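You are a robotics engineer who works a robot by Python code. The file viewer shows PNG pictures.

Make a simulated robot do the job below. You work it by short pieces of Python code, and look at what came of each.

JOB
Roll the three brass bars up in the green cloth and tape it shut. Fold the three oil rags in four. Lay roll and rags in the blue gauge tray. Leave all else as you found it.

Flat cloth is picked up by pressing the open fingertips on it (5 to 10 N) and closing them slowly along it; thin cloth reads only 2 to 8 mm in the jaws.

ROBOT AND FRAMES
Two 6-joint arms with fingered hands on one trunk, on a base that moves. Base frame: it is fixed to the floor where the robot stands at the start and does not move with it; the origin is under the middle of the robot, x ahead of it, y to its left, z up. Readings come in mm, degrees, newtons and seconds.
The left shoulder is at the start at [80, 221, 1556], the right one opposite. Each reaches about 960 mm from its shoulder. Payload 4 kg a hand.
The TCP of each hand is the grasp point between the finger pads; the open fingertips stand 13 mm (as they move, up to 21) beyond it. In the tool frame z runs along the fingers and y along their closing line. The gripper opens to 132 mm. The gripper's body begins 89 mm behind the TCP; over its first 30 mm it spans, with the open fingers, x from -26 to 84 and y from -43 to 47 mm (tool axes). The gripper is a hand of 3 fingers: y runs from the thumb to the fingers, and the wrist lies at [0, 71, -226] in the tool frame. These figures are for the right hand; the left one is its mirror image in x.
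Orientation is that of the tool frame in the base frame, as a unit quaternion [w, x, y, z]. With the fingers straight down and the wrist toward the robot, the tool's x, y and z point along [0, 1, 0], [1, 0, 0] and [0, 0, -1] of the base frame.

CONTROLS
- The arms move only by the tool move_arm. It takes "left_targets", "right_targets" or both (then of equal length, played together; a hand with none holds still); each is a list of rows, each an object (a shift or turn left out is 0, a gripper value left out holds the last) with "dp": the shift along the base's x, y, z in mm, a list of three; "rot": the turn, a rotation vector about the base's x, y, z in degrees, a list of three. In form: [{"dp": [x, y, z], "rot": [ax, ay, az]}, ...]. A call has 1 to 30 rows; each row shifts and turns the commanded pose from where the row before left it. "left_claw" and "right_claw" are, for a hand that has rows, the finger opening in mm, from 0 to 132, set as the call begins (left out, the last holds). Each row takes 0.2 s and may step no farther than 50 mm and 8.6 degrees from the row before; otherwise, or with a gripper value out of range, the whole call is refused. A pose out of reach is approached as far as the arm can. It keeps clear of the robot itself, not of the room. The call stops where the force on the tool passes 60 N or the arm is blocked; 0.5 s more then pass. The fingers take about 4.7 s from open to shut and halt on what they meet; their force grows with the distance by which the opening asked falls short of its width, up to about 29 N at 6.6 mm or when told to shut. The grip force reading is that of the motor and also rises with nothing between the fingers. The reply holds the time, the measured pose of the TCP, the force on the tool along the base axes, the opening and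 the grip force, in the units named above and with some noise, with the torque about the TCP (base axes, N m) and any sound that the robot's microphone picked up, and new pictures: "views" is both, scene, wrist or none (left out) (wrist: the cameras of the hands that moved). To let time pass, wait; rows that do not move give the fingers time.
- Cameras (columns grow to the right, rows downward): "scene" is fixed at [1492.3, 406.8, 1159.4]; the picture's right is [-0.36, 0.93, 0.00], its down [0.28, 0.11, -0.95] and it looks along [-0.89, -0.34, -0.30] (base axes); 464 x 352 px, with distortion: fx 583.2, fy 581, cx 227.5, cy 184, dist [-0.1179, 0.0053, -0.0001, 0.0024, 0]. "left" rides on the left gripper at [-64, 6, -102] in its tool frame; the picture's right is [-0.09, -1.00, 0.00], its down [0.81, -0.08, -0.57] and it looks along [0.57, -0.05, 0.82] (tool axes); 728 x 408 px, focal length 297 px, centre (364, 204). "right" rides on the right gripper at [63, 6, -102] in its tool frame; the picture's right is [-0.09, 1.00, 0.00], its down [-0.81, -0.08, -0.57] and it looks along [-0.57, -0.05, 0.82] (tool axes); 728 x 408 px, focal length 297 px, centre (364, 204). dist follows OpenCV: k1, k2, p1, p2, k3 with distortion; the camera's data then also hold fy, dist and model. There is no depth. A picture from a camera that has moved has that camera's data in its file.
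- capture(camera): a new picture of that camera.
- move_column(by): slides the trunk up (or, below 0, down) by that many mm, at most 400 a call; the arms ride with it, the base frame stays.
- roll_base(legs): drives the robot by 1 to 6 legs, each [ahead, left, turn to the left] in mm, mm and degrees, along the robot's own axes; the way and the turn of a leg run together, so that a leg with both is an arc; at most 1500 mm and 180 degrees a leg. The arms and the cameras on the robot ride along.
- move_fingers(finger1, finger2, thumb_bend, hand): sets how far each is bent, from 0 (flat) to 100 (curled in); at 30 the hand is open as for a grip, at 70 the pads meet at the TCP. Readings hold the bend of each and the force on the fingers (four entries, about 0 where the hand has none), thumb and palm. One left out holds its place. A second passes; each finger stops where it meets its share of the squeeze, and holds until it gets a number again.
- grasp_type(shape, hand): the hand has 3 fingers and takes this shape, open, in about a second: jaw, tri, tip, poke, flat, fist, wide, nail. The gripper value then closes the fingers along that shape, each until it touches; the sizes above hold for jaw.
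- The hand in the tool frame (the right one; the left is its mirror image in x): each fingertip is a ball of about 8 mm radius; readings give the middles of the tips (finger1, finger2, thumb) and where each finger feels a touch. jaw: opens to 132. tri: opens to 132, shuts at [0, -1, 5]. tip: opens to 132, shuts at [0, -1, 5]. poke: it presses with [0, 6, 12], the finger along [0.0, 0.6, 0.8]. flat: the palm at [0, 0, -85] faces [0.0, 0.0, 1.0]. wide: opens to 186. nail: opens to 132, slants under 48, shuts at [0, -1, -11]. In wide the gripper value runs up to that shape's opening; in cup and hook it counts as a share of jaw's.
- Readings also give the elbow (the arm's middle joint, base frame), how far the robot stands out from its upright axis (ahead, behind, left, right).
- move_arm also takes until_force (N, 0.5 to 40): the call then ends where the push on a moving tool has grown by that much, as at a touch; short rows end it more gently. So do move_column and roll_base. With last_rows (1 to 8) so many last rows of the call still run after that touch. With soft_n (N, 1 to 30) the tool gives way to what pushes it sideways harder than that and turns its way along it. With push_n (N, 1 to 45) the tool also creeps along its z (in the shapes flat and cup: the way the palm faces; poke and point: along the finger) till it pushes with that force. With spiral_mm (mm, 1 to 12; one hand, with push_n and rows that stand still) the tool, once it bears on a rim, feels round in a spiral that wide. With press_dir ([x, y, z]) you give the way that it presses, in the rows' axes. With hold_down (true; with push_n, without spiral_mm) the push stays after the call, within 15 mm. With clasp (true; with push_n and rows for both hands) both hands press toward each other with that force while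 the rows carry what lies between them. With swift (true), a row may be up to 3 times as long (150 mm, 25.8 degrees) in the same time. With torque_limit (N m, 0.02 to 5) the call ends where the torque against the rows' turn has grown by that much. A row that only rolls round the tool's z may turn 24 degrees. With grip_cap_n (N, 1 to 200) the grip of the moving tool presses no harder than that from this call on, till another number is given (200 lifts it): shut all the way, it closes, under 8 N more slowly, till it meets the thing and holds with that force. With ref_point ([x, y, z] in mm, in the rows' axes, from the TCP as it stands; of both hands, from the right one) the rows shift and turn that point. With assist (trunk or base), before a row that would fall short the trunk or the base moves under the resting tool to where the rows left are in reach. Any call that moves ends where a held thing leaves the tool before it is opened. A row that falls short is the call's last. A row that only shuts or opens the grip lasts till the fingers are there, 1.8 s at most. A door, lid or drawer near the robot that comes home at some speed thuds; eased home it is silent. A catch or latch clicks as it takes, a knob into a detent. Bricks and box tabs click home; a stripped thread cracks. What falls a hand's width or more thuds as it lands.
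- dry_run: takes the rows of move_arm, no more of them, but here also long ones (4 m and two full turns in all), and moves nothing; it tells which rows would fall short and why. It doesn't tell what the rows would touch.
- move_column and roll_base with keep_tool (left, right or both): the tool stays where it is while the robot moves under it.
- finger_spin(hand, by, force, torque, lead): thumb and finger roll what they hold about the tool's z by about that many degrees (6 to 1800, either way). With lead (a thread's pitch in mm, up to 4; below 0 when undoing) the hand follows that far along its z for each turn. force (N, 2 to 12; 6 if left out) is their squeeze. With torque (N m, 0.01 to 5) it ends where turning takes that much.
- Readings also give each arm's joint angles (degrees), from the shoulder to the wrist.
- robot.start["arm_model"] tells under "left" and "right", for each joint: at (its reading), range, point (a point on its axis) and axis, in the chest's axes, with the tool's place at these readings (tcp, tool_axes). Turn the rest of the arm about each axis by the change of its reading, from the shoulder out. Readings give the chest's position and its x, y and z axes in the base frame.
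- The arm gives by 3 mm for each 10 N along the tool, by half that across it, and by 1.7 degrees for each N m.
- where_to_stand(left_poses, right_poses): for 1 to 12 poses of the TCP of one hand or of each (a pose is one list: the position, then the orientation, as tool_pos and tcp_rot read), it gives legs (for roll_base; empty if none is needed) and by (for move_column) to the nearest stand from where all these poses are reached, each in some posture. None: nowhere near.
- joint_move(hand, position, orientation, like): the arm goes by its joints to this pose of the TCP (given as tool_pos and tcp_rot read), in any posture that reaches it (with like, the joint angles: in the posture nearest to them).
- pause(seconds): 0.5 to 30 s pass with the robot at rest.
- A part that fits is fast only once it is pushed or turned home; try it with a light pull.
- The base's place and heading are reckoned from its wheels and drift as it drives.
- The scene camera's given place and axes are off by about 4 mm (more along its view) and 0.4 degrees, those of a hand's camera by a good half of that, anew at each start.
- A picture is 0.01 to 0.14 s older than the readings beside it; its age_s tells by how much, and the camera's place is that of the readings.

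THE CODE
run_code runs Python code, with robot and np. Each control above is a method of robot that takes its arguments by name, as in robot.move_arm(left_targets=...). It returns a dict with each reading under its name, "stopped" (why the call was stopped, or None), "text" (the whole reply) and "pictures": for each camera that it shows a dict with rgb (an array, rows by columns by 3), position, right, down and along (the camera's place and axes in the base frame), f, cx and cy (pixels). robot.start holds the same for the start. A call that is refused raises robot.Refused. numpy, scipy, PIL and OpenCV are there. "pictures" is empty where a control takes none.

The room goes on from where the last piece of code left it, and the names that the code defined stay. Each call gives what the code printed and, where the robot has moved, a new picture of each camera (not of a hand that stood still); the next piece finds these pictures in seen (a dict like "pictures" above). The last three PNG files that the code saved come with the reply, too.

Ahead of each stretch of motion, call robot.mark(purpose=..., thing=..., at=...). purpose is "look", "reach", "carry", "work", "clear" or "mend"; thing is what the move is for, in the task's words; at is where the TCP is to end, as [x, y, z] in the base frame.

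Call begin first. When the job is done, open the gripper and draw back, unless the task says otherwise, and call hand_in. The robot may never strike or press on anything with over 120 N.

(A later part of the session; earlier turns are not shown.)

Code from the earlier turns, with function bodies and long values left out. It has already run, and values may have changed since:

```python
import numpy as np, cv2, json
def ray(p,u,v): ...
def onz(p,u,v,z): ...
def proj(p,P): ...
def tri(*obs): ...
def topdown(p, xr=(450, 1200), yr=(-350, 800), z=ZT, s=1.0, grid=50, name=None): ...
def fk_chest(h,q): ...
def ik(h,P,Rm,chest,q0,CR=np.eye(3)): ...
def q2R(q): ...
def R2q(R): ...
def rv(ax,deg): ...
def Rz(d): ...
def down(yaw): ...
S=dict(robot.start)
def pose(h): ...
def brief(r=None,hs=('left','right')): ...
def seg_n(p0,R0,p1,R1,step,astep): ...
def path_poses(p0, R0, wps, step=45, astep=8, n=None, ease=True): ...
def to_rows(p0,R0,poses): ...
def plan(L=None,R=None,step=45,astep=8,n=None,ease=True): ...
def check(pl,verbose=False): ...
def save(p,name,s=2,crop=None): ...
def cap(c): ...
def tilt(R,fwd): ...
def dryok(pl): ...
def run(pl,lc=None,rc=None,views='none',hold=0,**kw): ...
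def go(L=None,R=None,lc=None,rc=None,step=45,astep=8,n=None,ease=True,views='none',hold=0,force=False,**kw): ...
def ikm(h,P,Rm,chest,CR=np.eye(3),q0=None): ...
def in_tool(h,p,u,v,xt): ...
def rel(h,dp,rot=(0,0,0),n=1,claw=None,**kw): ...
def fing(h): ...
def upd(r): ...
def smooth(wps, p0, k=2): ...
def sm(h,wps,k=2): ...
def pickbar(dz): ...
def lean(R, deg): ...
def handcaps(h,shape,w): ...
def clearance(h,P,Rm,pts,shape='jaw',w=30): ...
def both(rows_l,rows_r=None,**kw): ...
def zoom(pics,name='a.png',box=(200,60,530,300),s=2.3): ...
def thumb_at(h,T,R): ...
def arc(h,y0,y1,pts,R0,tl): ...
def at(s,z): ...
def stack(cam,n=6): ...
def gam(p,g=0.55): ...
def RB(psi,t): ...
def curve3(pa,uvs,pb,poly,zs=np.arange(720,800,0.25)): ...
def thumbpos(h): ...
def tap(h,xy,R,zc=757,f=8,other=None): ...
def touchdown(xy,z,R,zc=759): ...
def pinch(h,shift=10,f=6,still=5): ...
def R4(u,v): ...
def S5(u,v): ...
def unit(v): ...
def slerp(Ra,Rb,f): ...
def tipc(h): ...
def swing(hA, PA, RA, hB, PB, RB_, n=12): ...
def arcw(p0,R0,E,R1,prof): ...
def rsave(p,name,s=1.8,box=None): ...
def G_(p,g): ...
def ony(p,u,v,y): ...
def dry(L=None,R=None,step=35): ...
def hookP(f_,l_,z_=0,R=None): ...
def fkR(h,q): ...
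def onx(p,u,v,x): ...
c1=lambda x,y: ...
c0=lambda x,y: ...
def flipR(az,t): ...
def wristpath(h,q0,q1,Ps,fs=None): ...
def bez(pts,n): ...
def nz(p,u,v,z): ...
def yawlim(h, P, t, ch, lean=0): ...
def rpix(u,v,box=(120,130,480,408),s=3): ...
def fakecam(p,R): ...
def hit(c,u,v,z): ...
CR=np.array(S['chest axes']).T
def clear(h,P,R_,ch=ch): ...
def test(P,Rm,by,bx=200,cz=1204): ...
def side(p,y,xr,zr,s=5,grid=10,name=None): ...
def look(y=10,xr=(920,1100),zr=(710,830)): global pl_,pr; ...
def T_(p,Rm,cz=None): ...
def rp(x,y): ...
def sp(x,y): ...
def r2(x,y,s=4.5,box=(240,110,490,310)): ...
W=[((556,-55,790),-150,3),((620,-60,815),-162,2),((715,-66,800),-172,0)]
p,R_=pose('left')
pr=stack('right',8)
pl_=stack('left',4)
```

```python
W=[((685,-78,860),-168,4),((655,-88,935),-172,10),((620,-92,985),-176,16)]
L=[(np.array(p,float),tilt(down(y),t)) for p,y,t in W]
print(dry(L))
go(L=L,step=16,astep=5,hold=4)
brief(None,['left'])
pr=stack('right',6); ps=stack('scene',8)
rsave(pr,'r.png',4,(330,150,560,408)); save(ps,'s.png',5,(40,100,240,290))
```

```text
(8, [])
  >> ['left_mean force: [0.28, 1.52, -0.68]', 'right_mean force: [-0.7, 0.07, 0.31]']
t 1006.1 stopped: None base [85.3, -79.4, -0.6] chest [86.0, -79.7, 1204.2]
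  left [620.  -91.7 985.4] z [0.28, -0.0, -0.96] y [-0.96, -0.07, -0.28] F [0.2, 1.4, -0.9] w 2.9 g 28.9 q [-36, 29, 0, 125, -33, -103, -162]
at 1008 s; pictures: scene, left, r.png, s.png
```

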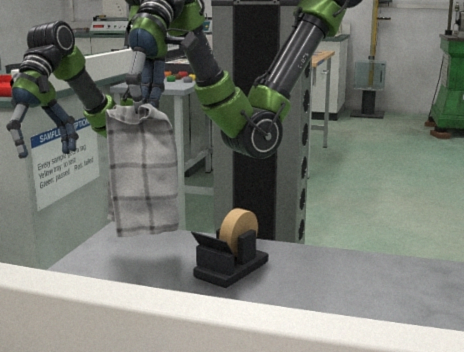

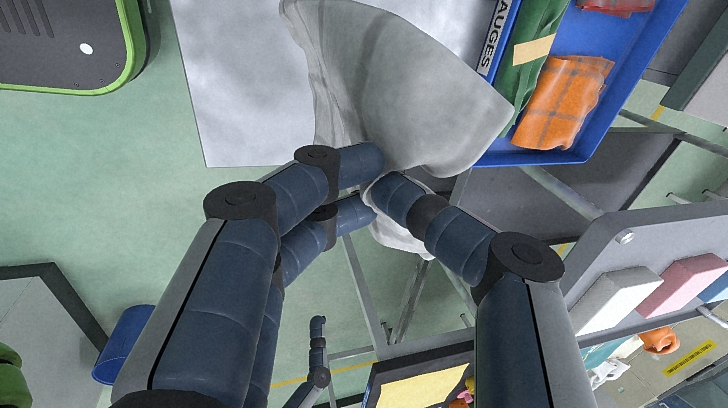

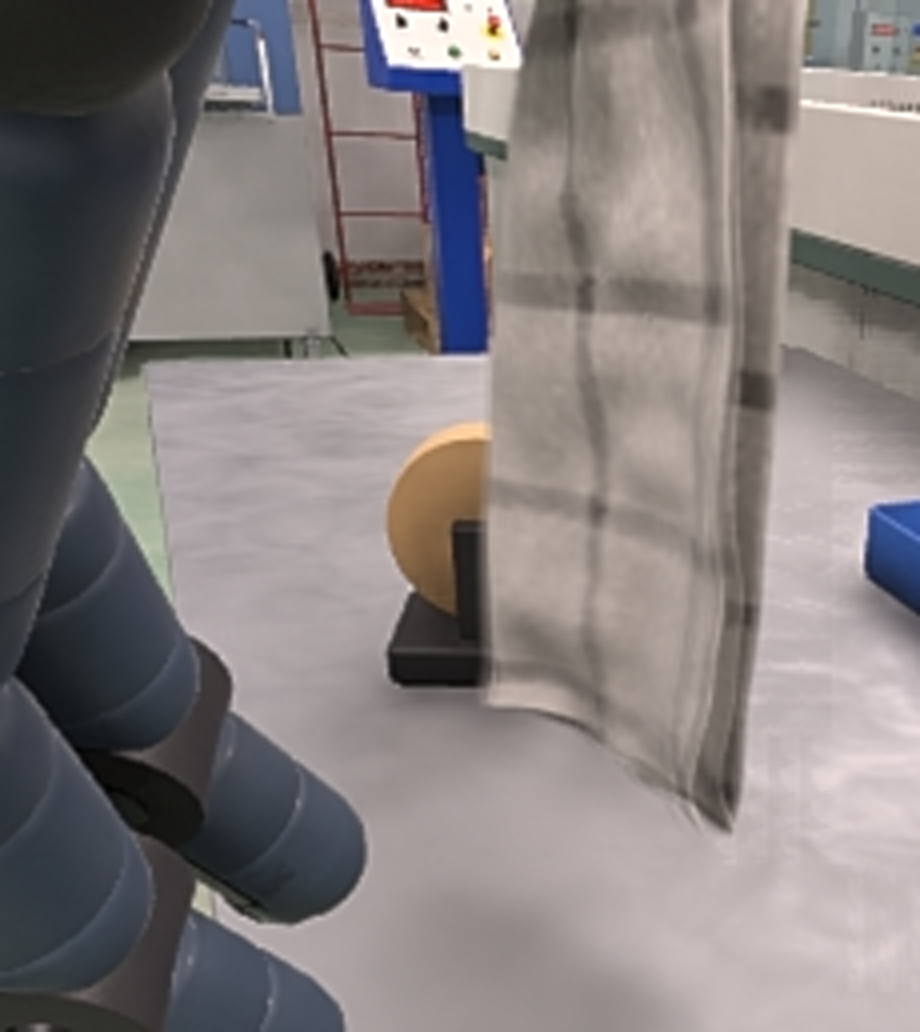

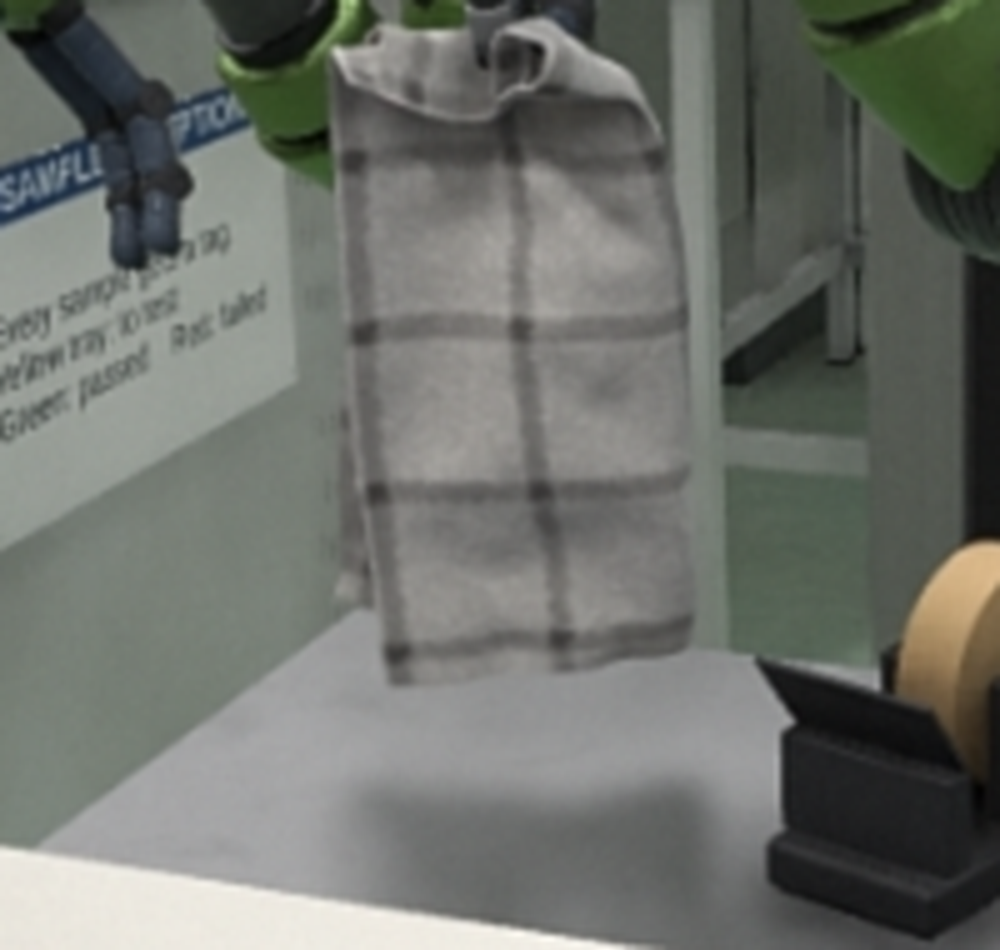

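```python
pr=stack('right',6); ps=stack('scene',8)
rsave(pr,'r.png',4,(330,150,560,408)); save(ps,'s.png',5,(40,100,240,290))
def rp(x,y): return (560-x/4-0.5,408-y/4-0.5)
def sp(x,y): return (x/5+40-0.5,y/5+100-0.5)
for n,a,b in (('free',(730,830),(388,685)),('foldcorner',(490,705),(692,650))):
    print(n,tri((pr,*rp(*a)),(ps,*sp(*b))))
```

```text
free (array([ 658.1, -127.6,  751.9]), [0.5, 0.5])
foldcorner (array([601. , -33.6, 757.2]), [0.5, 0.5])
at 1008 s; pictures: r.png, s.png
```

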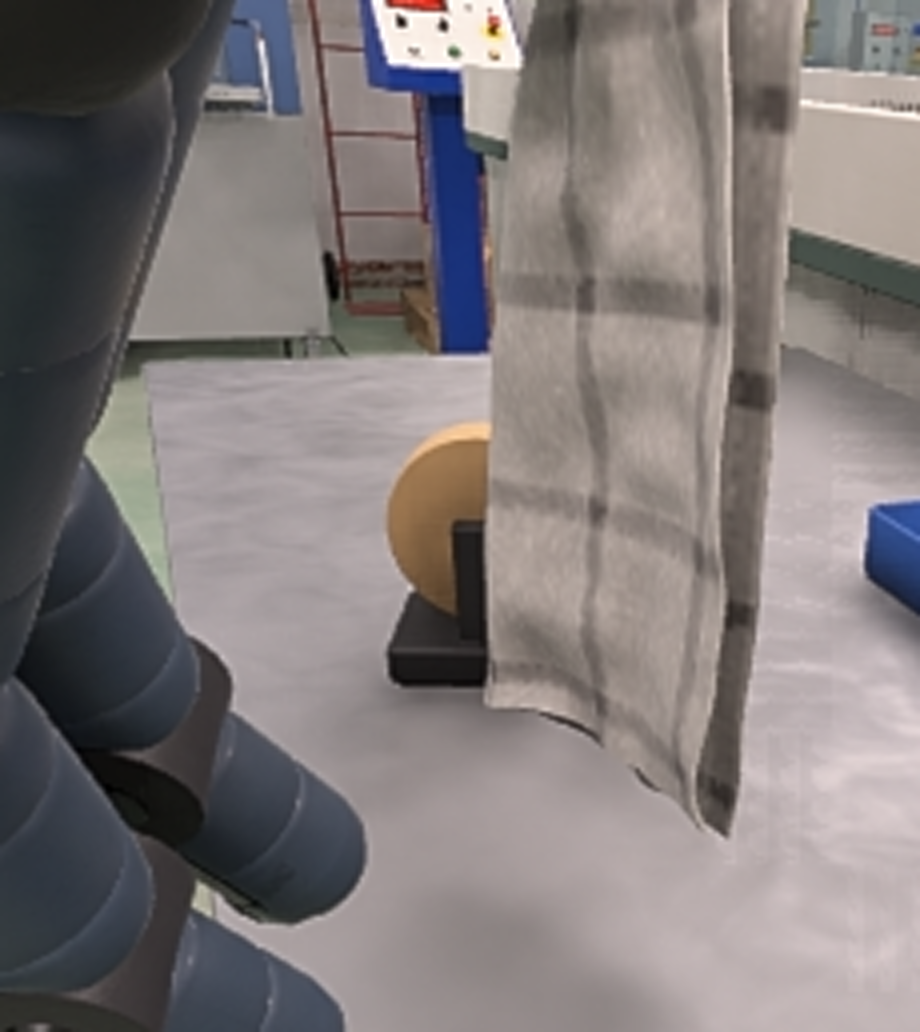

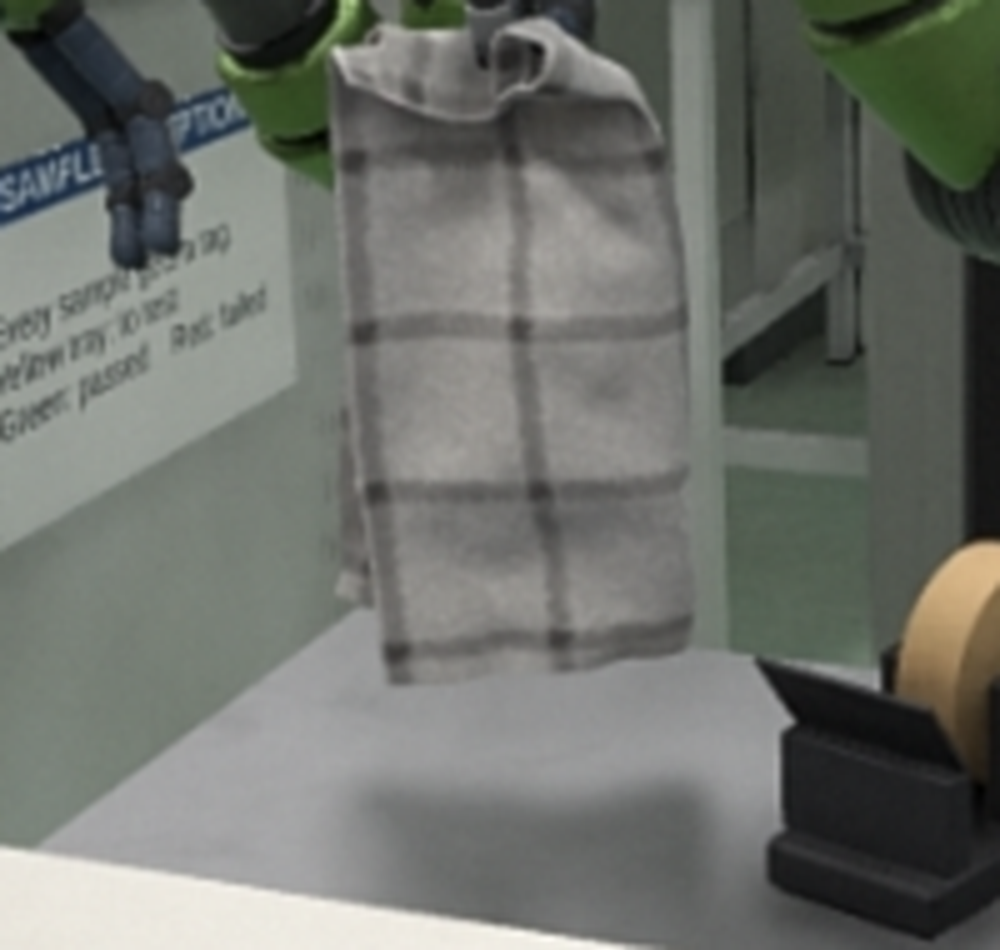

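```python
robot.mark(purpose='mend',thing='white oil rag',at=[792,-75,740])
W=[((580,-108,982),-179,19),((558,-118,966),-180,21),((580,-115,942),-181,18),((640,-103,885),-180,10),((705,-91,822),-177,5),((762,-80,768),-173,2),((790,-75,741),-171,0)]
L=[(np.array(p,float),tilt(down(y),t)) for p,y,t in W]
print(dry(L))
go(L=L,step=14,astep=5,hold=1)
brief(None,['left'])
pr=stack('right',8); pl_=stack('left',4)
rsave(pr,'r.png',4.5,(240,110,490,310)); rsave(pl_,'l.png',1.5)
```

```text
(13, [])
  >> ['left_mean force: [-0.49, 0.88, 0.64]', 'right_mean force: [-0.65, 0.0, 0.24]']
t 1014.6 stopped: None base [85.2, -79.4, -0.6] chest [86.4, -79.5, 1204.2]
  left [790.5 -74.4 740.4] z [0.01, 0.0, -1.0] y [-0.99, -0.16, -0.01] F [-0.5, 0.9, 0.6] w 2.9 g 29.1 q [-22, 36, 0, 67, -21, -69, -147]
at 1015 s; pictures: scene, left, r.png, l.png
```

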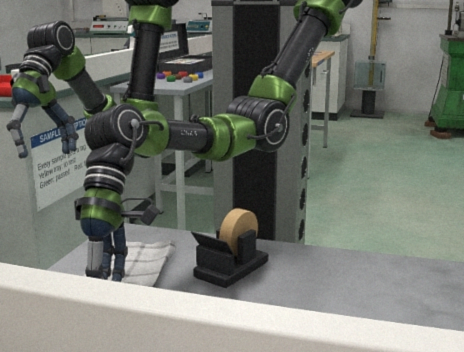

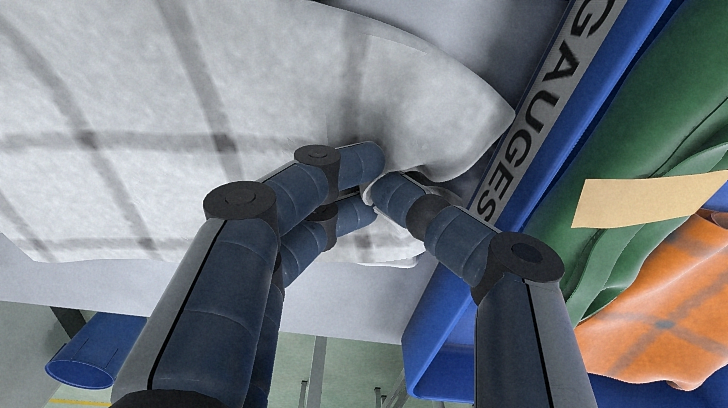

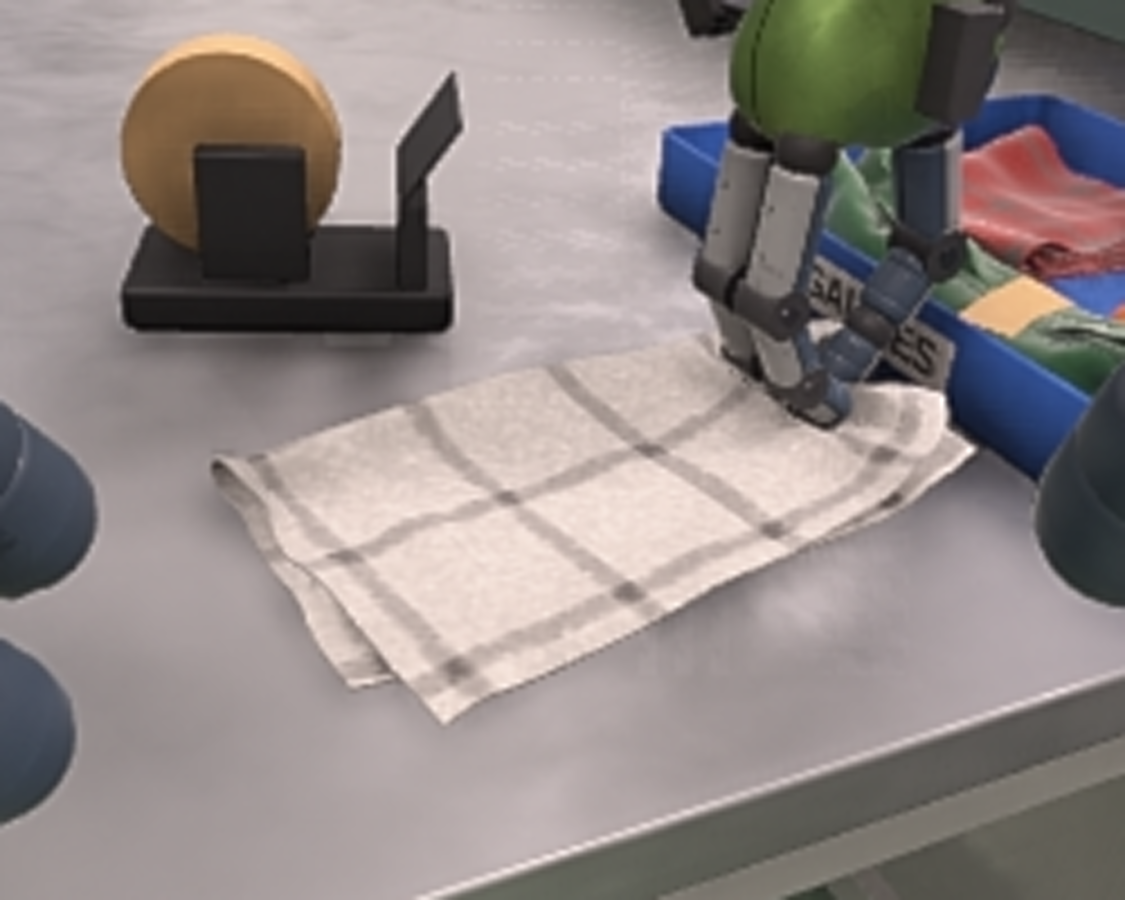

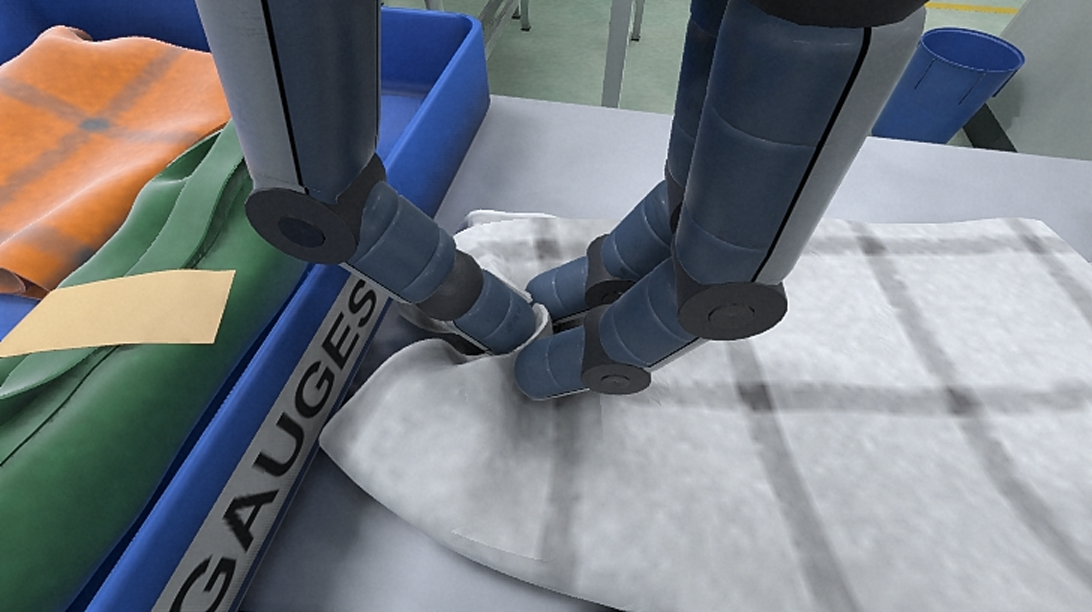

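```python
r=rel('left',[-6,-1,2],n=6,claw=26)
robot.mark(purpose='reach',thing='white oil rag',at=[705,-90,737])
W=[((782,-76,775),-171,0),((745,-84,805),-171,0),((708,-90,812),-171,0)]
go(L=[(np.array(p,float),tilt(down(y),t)) for p,y,t in W],step=22,astep=6,hold=1)
brief(None,['left'])
pr=stack('right',8); pl_=stack('left',4)
rsave(pr,'r.png',4.5,(240,110,490,310)); topdown(pl_,(550,870),(-200,20),z=726,s=3,grid=20,name='t.png'); topdown(pr,(550,870),(-200,20),z=726,s=3,grid=20,name='t2.png');
```

```text
t 1018.1 stopped: None base [85.3, -79.4, -0.6] chest [86.2, -79.6, 1204.2]
  left [708.1 -89.7 812.2] z [-0.0, -0.0, -1.0] y [-0.99, -0.15, 0.0] F [0.6, 0.7, -0.3] w 25.2 g 0.1 q [-26, 29, 0, 92, -22, -87, -150]
at 1018 s; pictures: scene, left, r.png, t.png, t2.png
```

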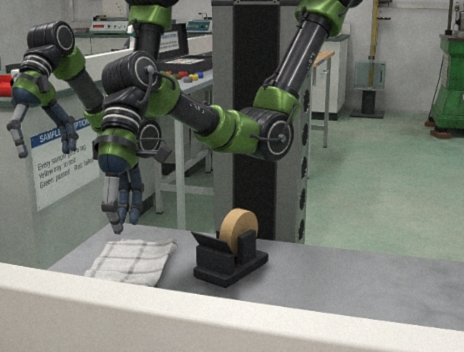

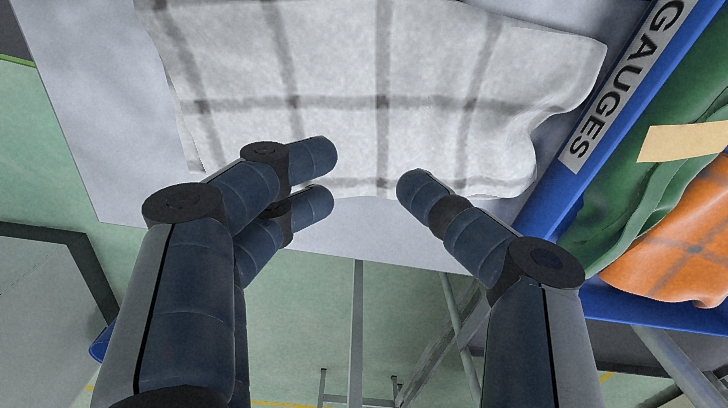

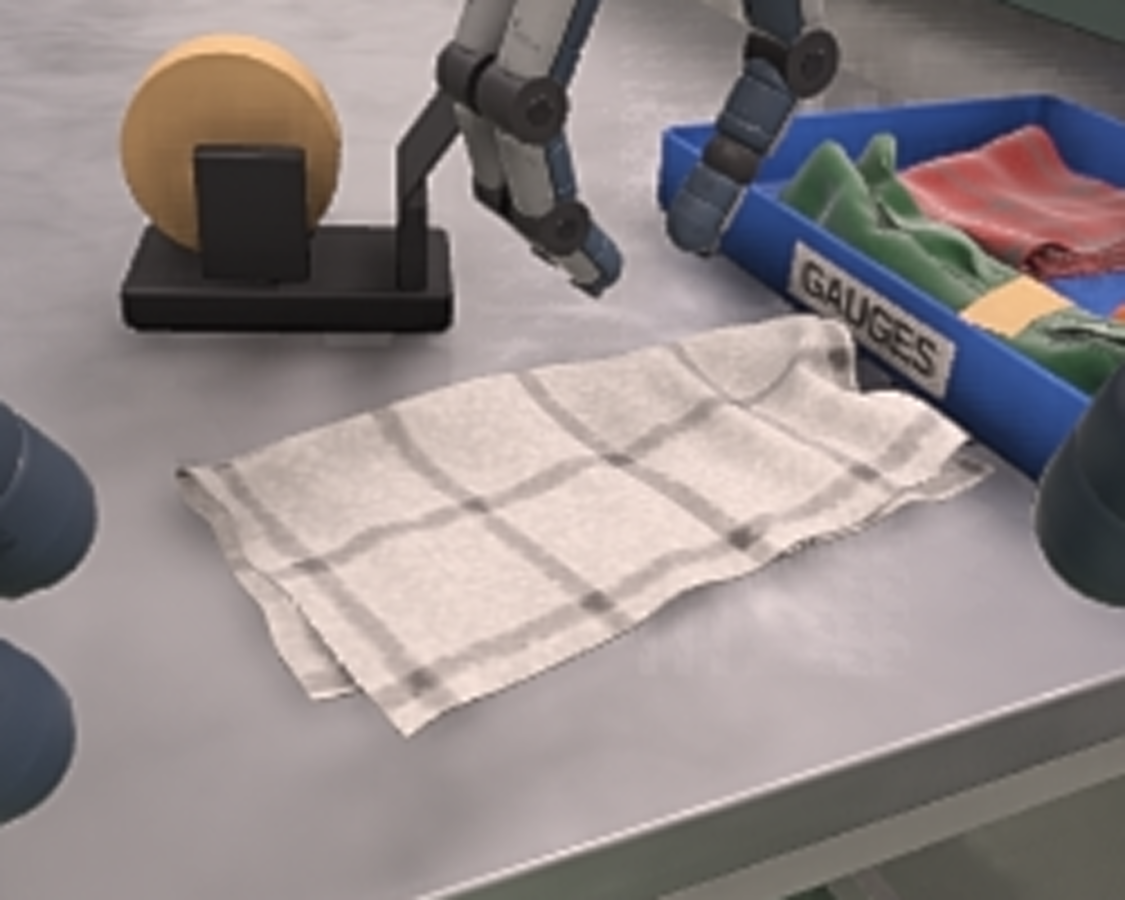

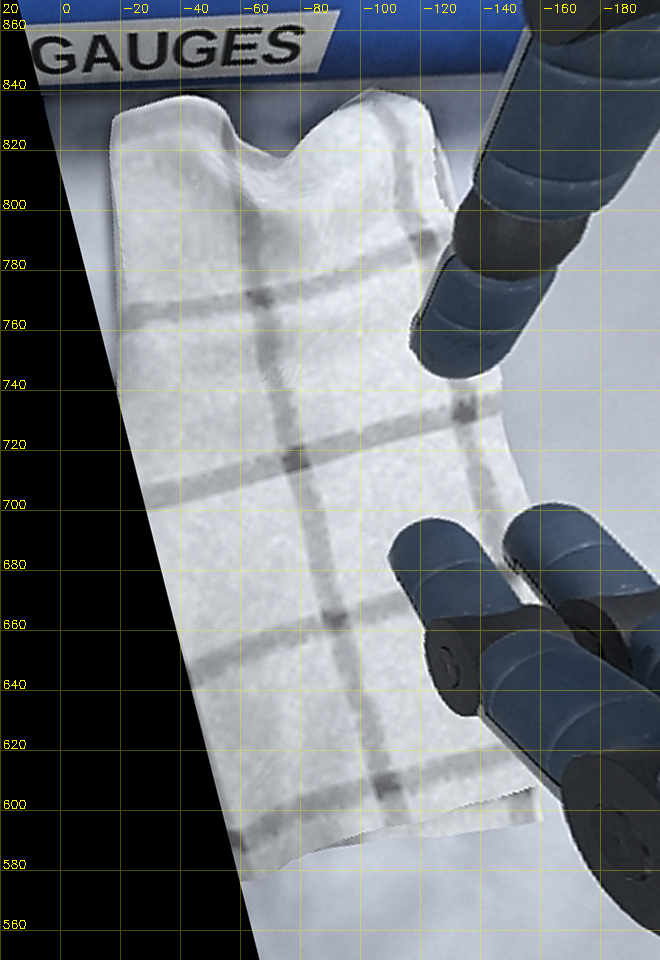

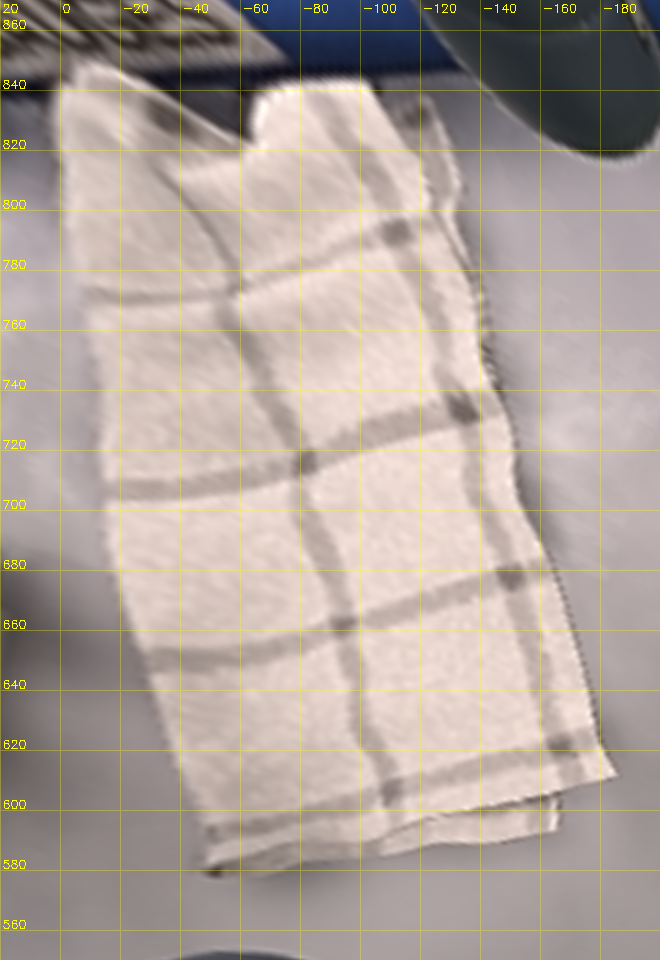

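```python
robot.mark(purpose='reach',thing='white oil rag',at=[712,-85,736])
go(L=[(np.array([712.5,-85,741.]),down(-167))],lc=44,step=20)
pinch('left',shift=0,f=8,still=8)
robot.mark(purpose='work',thing='white oil rag',at=[720,-80,800])
p,R_=pose('left')
go(L=[(p+[0,0,30],R_),(p+[2,1,70],tilt(down(-168),2))],step=14,hold=1)
brief(None,['left'])
pr=stack('right',8); pl_=stack('left',4)
rsave(pr,'r.png',4.5,(240,110,490,310)); rsave(pl_,'l.png',1.5)
```

```text
pressed [712.6 -85.2 735.1] [-1.6, 1.9, 12.9]
t 1025.7 stopped: None base [85.3, -79.4, -0.6] chest [85.3, -79.4, 1204.2]
  left [713.3 -85.1 734.8] z [0.0, 0.0, -1.0] y [-0.97, -0.22, -0.0] F [-0.3, 2.0, 7.7] w 1.8 g 28.8 q [-26, 26, 0, 83, -25, -78, -142]
   tips [[-12.0, 3.0, 4.7], [12.6, 3.0, 5.5], [0.8, -12.7, 3.3]] ff [0.0, 0.0, 0.0, 0.1, 0.0, 0.0] touch None T [-0.12, -0.01, -0.02]
t 1027.8 stopped: None base [85.3, -79.4, -0.6] chest [86.3, -79.5, 1204.2]
  left [714.4 -83.9 801. ] z [0.02, -0.0, -1.0] y [-0.98, -0.21, -0.02] F [0.3, 1.2, -0.8] w 1.6 g 29.2 q [-26, 28, 0, 91, -24, -85, -146]
at 1028 s; pictures: scene, left, r.png, l.png
```

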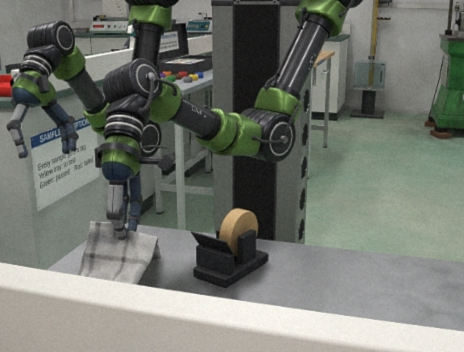

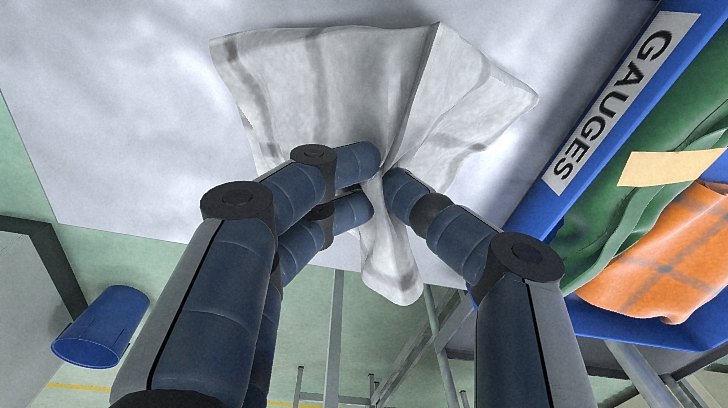

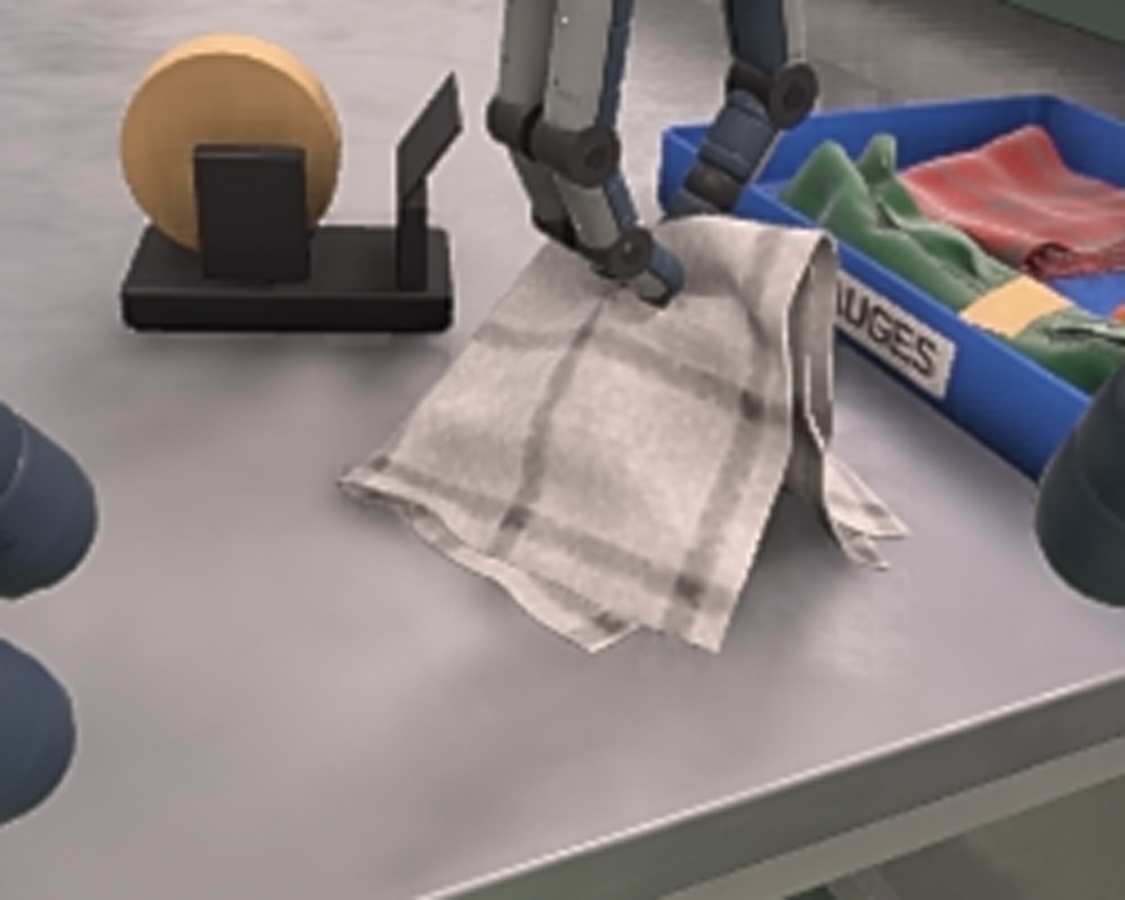

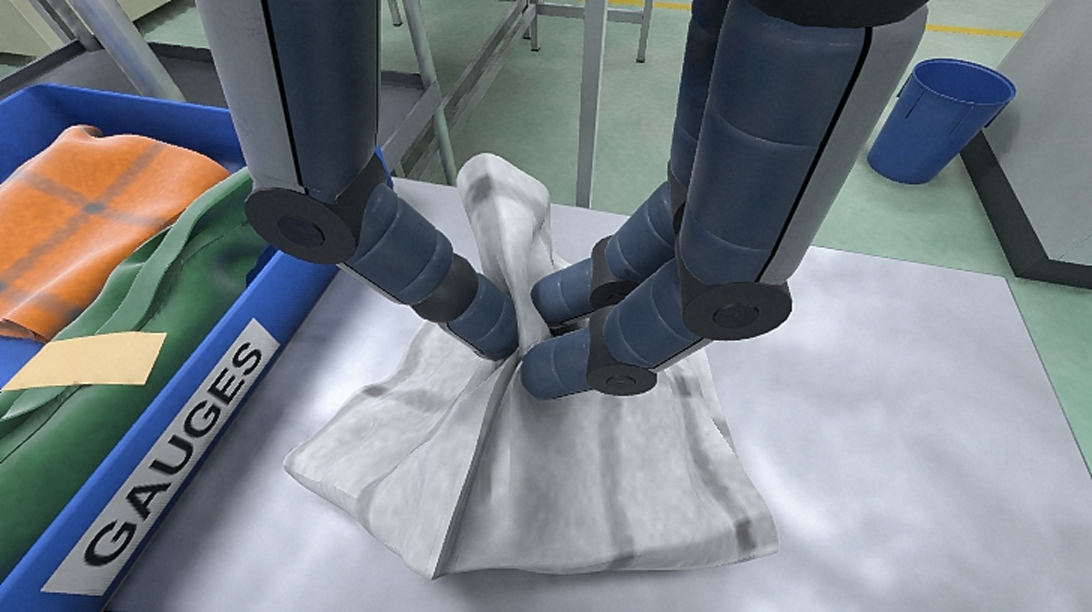

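```python
robot.mark(purpose='carry',thing='white oil rag',at=[1025,-22,890])
pR,RR=pose('right')
W=[((722,-80,850),-170,5),((760,-68,892),-173,9),((840,-42,900),-176,13),((915,-22,898),-176,15)]
go(L=[(np.array(p,float),tilt(down(y),t)) for p,y,t in W],R=[(pR+[255,0,0],RR)],step=20,astep=6)
r=upd(robot.roll_base(legs=[[108,0,0]])); brief(r)
r=upd(robot.pause(seconds=1.0))
pr=stack('right',8); pl_=stack('left',4)
rsave(pr,'r.png',4,(230,110,490,350)); side(pr,-85,(930,1110),(730,930),5,name='sd.png')
topdown(pr,(840,1130),(-200,200),z=735,s=2.5,grid=20,name='t.png');
```

```text
t 1033.5 stopped: None base [192.7, -79.5, -0.9] chest [197.8, -80.9, 1204.2]
  left [1024.7  -22.4  897.4] z [0.26, 0.0, -0.96] y [-0.96, -0.07, -0.26] F [0.5, 1.4, -0.9] w 1.4 g 28.6 q [-14, 50, 0, 64, -17, -61, -160]
  right [ 947.1 -329.   884.8] z [0.21, 0.33, -0.92] y [-0.95, 0.3, -0.11] F [-1.0, 0.0, 0.4] w 90.2 g 0.1 q [7, 38, 0, 86, 10, -74, -162]
at 1035 s; pictures: scene, right, left, r.png, sd.png, t.png
```

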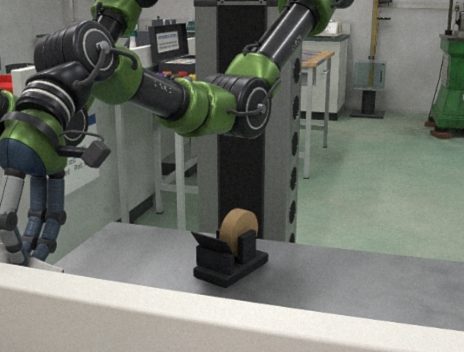

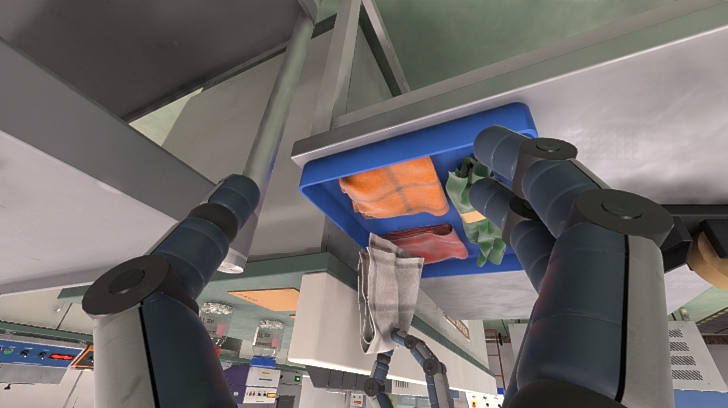

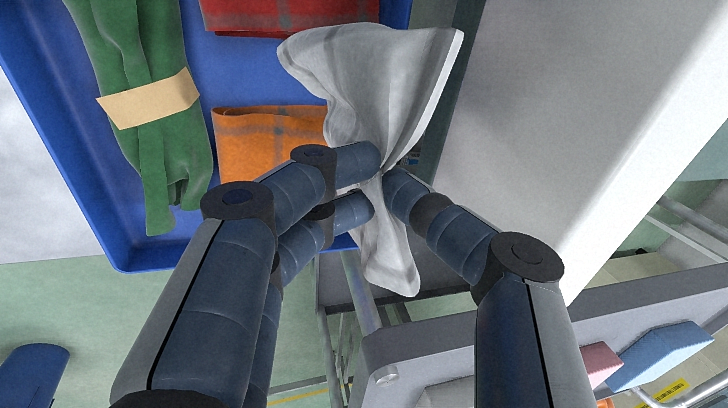

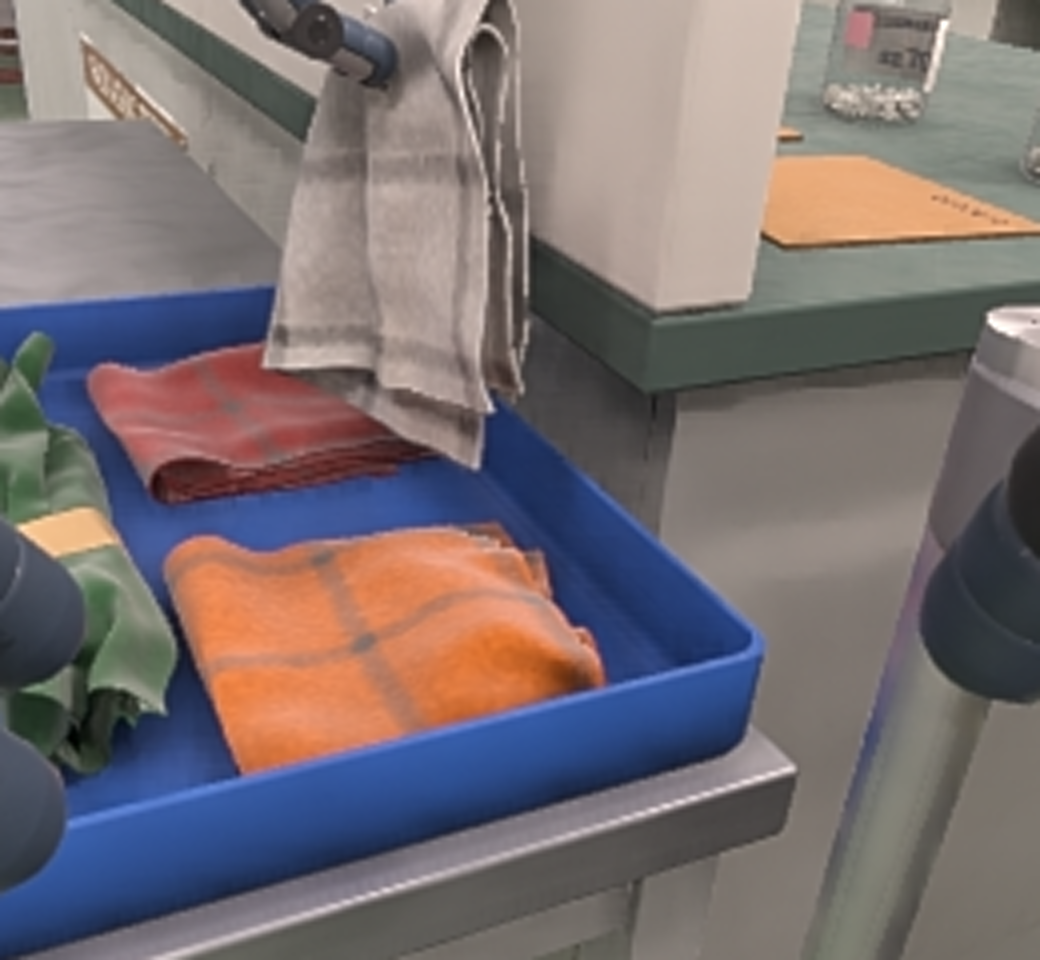

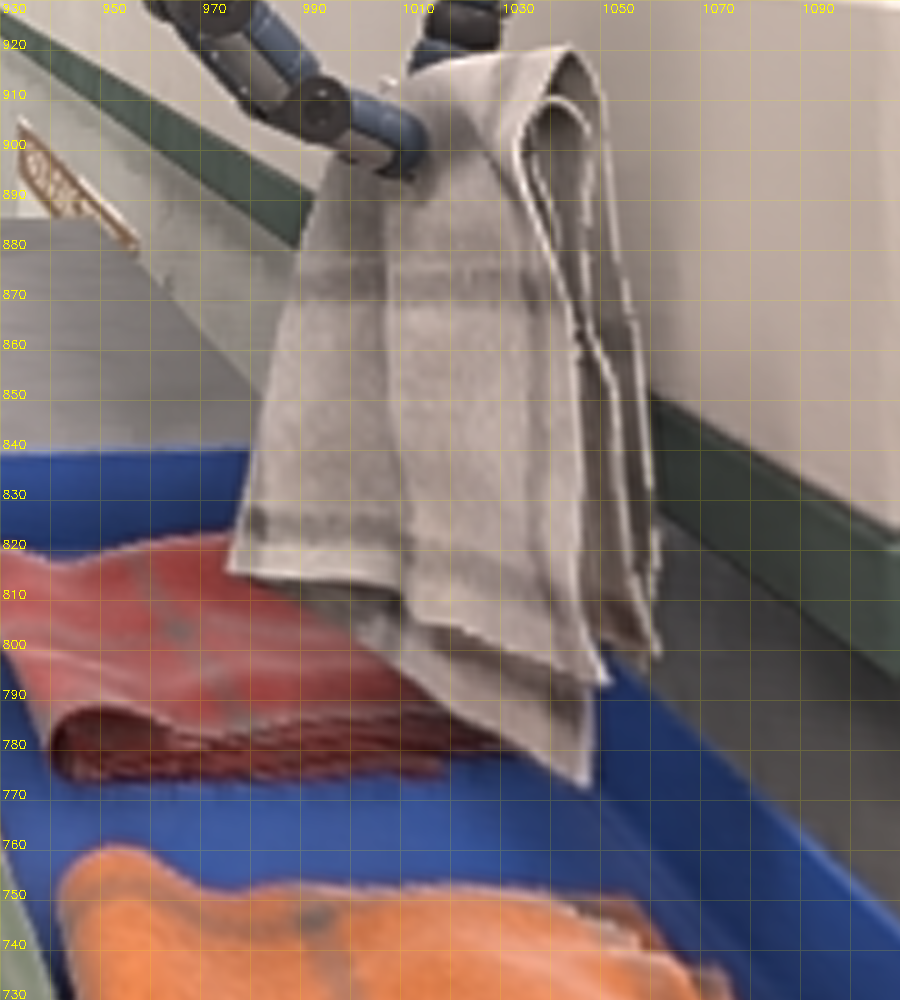

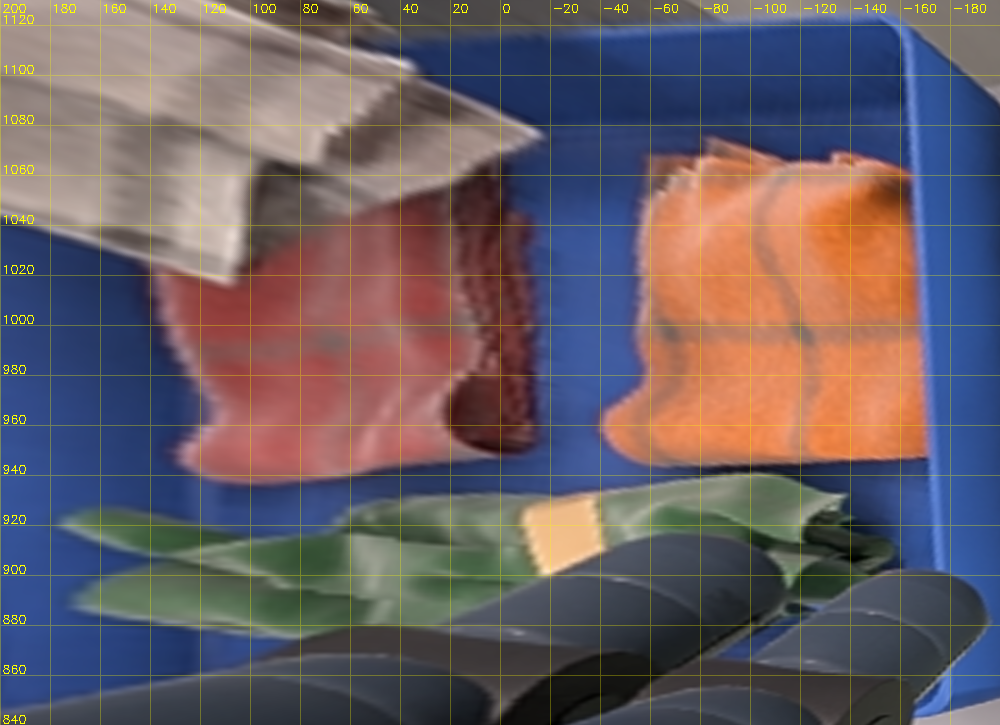

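```python
def plane(p,a,b):
    o,d1=ray(p,*a); _,d2=ray(p,*b); n=np.cross(d1,d2); n/=np.linalg.norm(n); return n,n@o
def rp(x,y): return (490-x/4-0.5,350-y/4-0.5)
n1,d1=plane(pl_,(487,0),(432,185)); n2,d2=plane(pr,rp(655,310),rp(530,235))
for y in (-60,0,60):
    print(np.linalg.solve(np.array([n1,n2,[0,1,0]]),[d1,d2,y]).round())
c=np.array(S['chest position'],float)
def T2(p,Rm):
    q,e=ik('left',np.array(p,float),Rm,c,S['left_joint angles'],CR); return round(e),q.round().astype(int).tolist()
for p,y,t in (((1062,-22,875),-184,20),((1064,-22,850),-184,22),((1045,-22,826),-182,22),((1015,-22,800),-179,20),((988,-22,778),-177,16),((970,-22,765),-176,10)):
    print(p,T2(p,tilt(down(y),t)))
```

```text
[1108.  -60.  823.]
[1107.    0.  821.]
[1106.   60.  819.]
(1062, -22, 875) (0, [-13, 53, 0, 52, -13, -46, -167])
(1064, -22, 850) (0, [-13, 51, 0, 51, -14, -41, -166])
(1045, -22, 826) (0, [-14, 46, 0, 56, -17, -42, -162])
(1015, -22, 800) (0, [-15, 41, 0, 61, -19, -46, -158])
(988, -22, 778) (0, [-15, 39, 0, 64, -20, -50, -156])
(970, -22, 765) (0, [-15, 39, 0, 63, -18, -55, -156])
at 1035 s; pictures: none, as the robot has not moved
```

```python
robot.mark(purpose='carry',thing='white oil rag',at=[968,-22,766])
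W=[((1048,-22,890),-181,18),((1061,-22,870),-184,21),((1060,-22,851),-184,22),((1040,-22,832),-182,22),((1008,-22,804),-179,20)]
go(L=[(np.array(p,float),tilt(down(y),t)) for p,y,t in W],step=11,astep=4,hold=1)
look(y=-85,xr=(930,1110),zr=(720,860)); brief(None,['left'])
```

```text
t 1038.4 stopped: None base [192.7, -79.5, -0.9] chest [197.7, -80.8, 1204.2]
  left [1007.3  -22.   803.8] z [0.34, 0.0, -0.94] y [-0.94, -0.01, -0.34] F [0.6, 1.3, -0.6] w 1.4 g 28.5 q [-15, 39, 0, 66, -19, -48, -159]
at 1039 s; pictures: scene, left, sd.png, l.png
```

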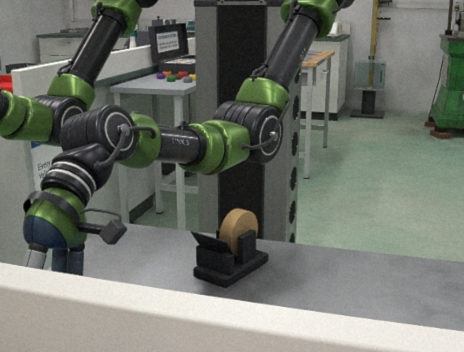

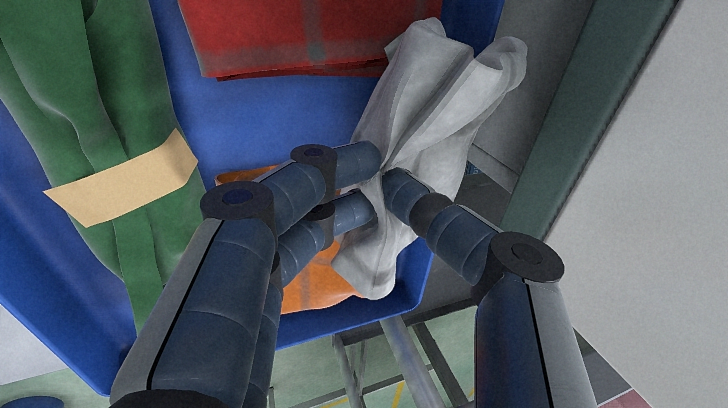

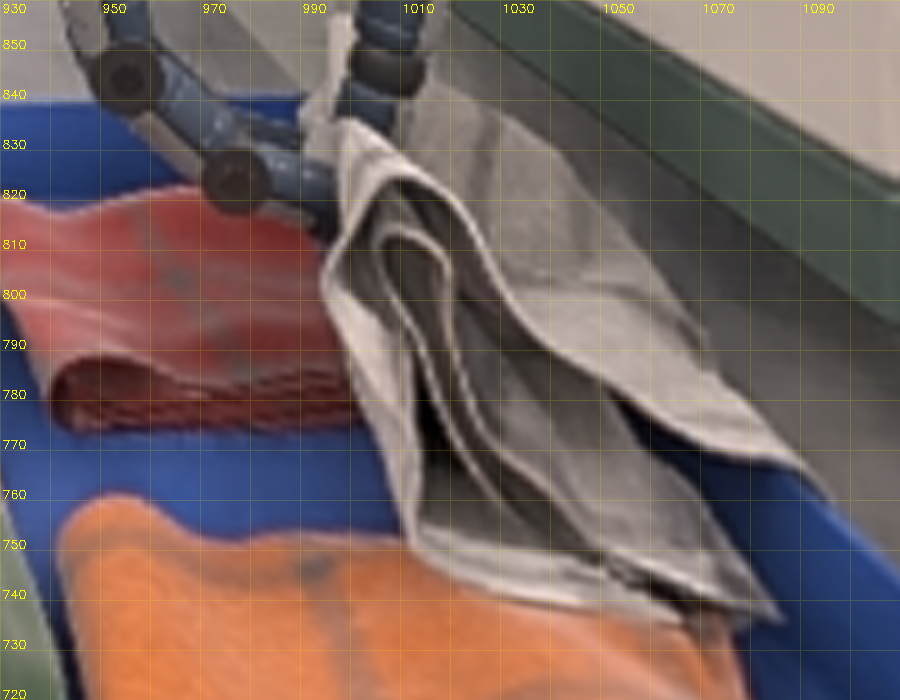

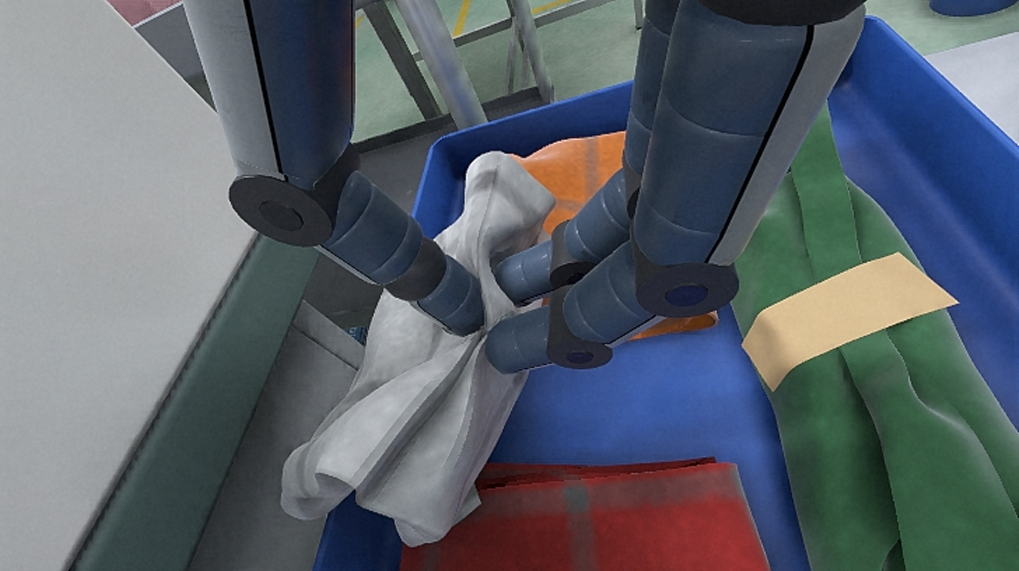

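```python
W=[((980,-22,792),-175,15),((956,-22,782),-170,9)]
go(L=[(np.array(p,float),tilt(down(y),t)) for p,y,t in W],step=10,astep=4,hold=1)
look(y=-85,xr=(930,1110),zr=(720,860)); brief(None,['left'])
```

```text
t 1040.4 stopped: None base [192.7, -79.5, -0.9] chest [197.7, -80.9, 1204.2]
  left [956.6 -21.9 781.9] z [0.16, 0.0, -0.99] y [-0.97, -0.18, -0.16] F [0.6, 1.0, -0.8] w 1.6 g 29.5 q [-16, 38, 0, 69, -22, -63, -150]
at 1040 s; pictures: scene, left, sd.png, l.png
```

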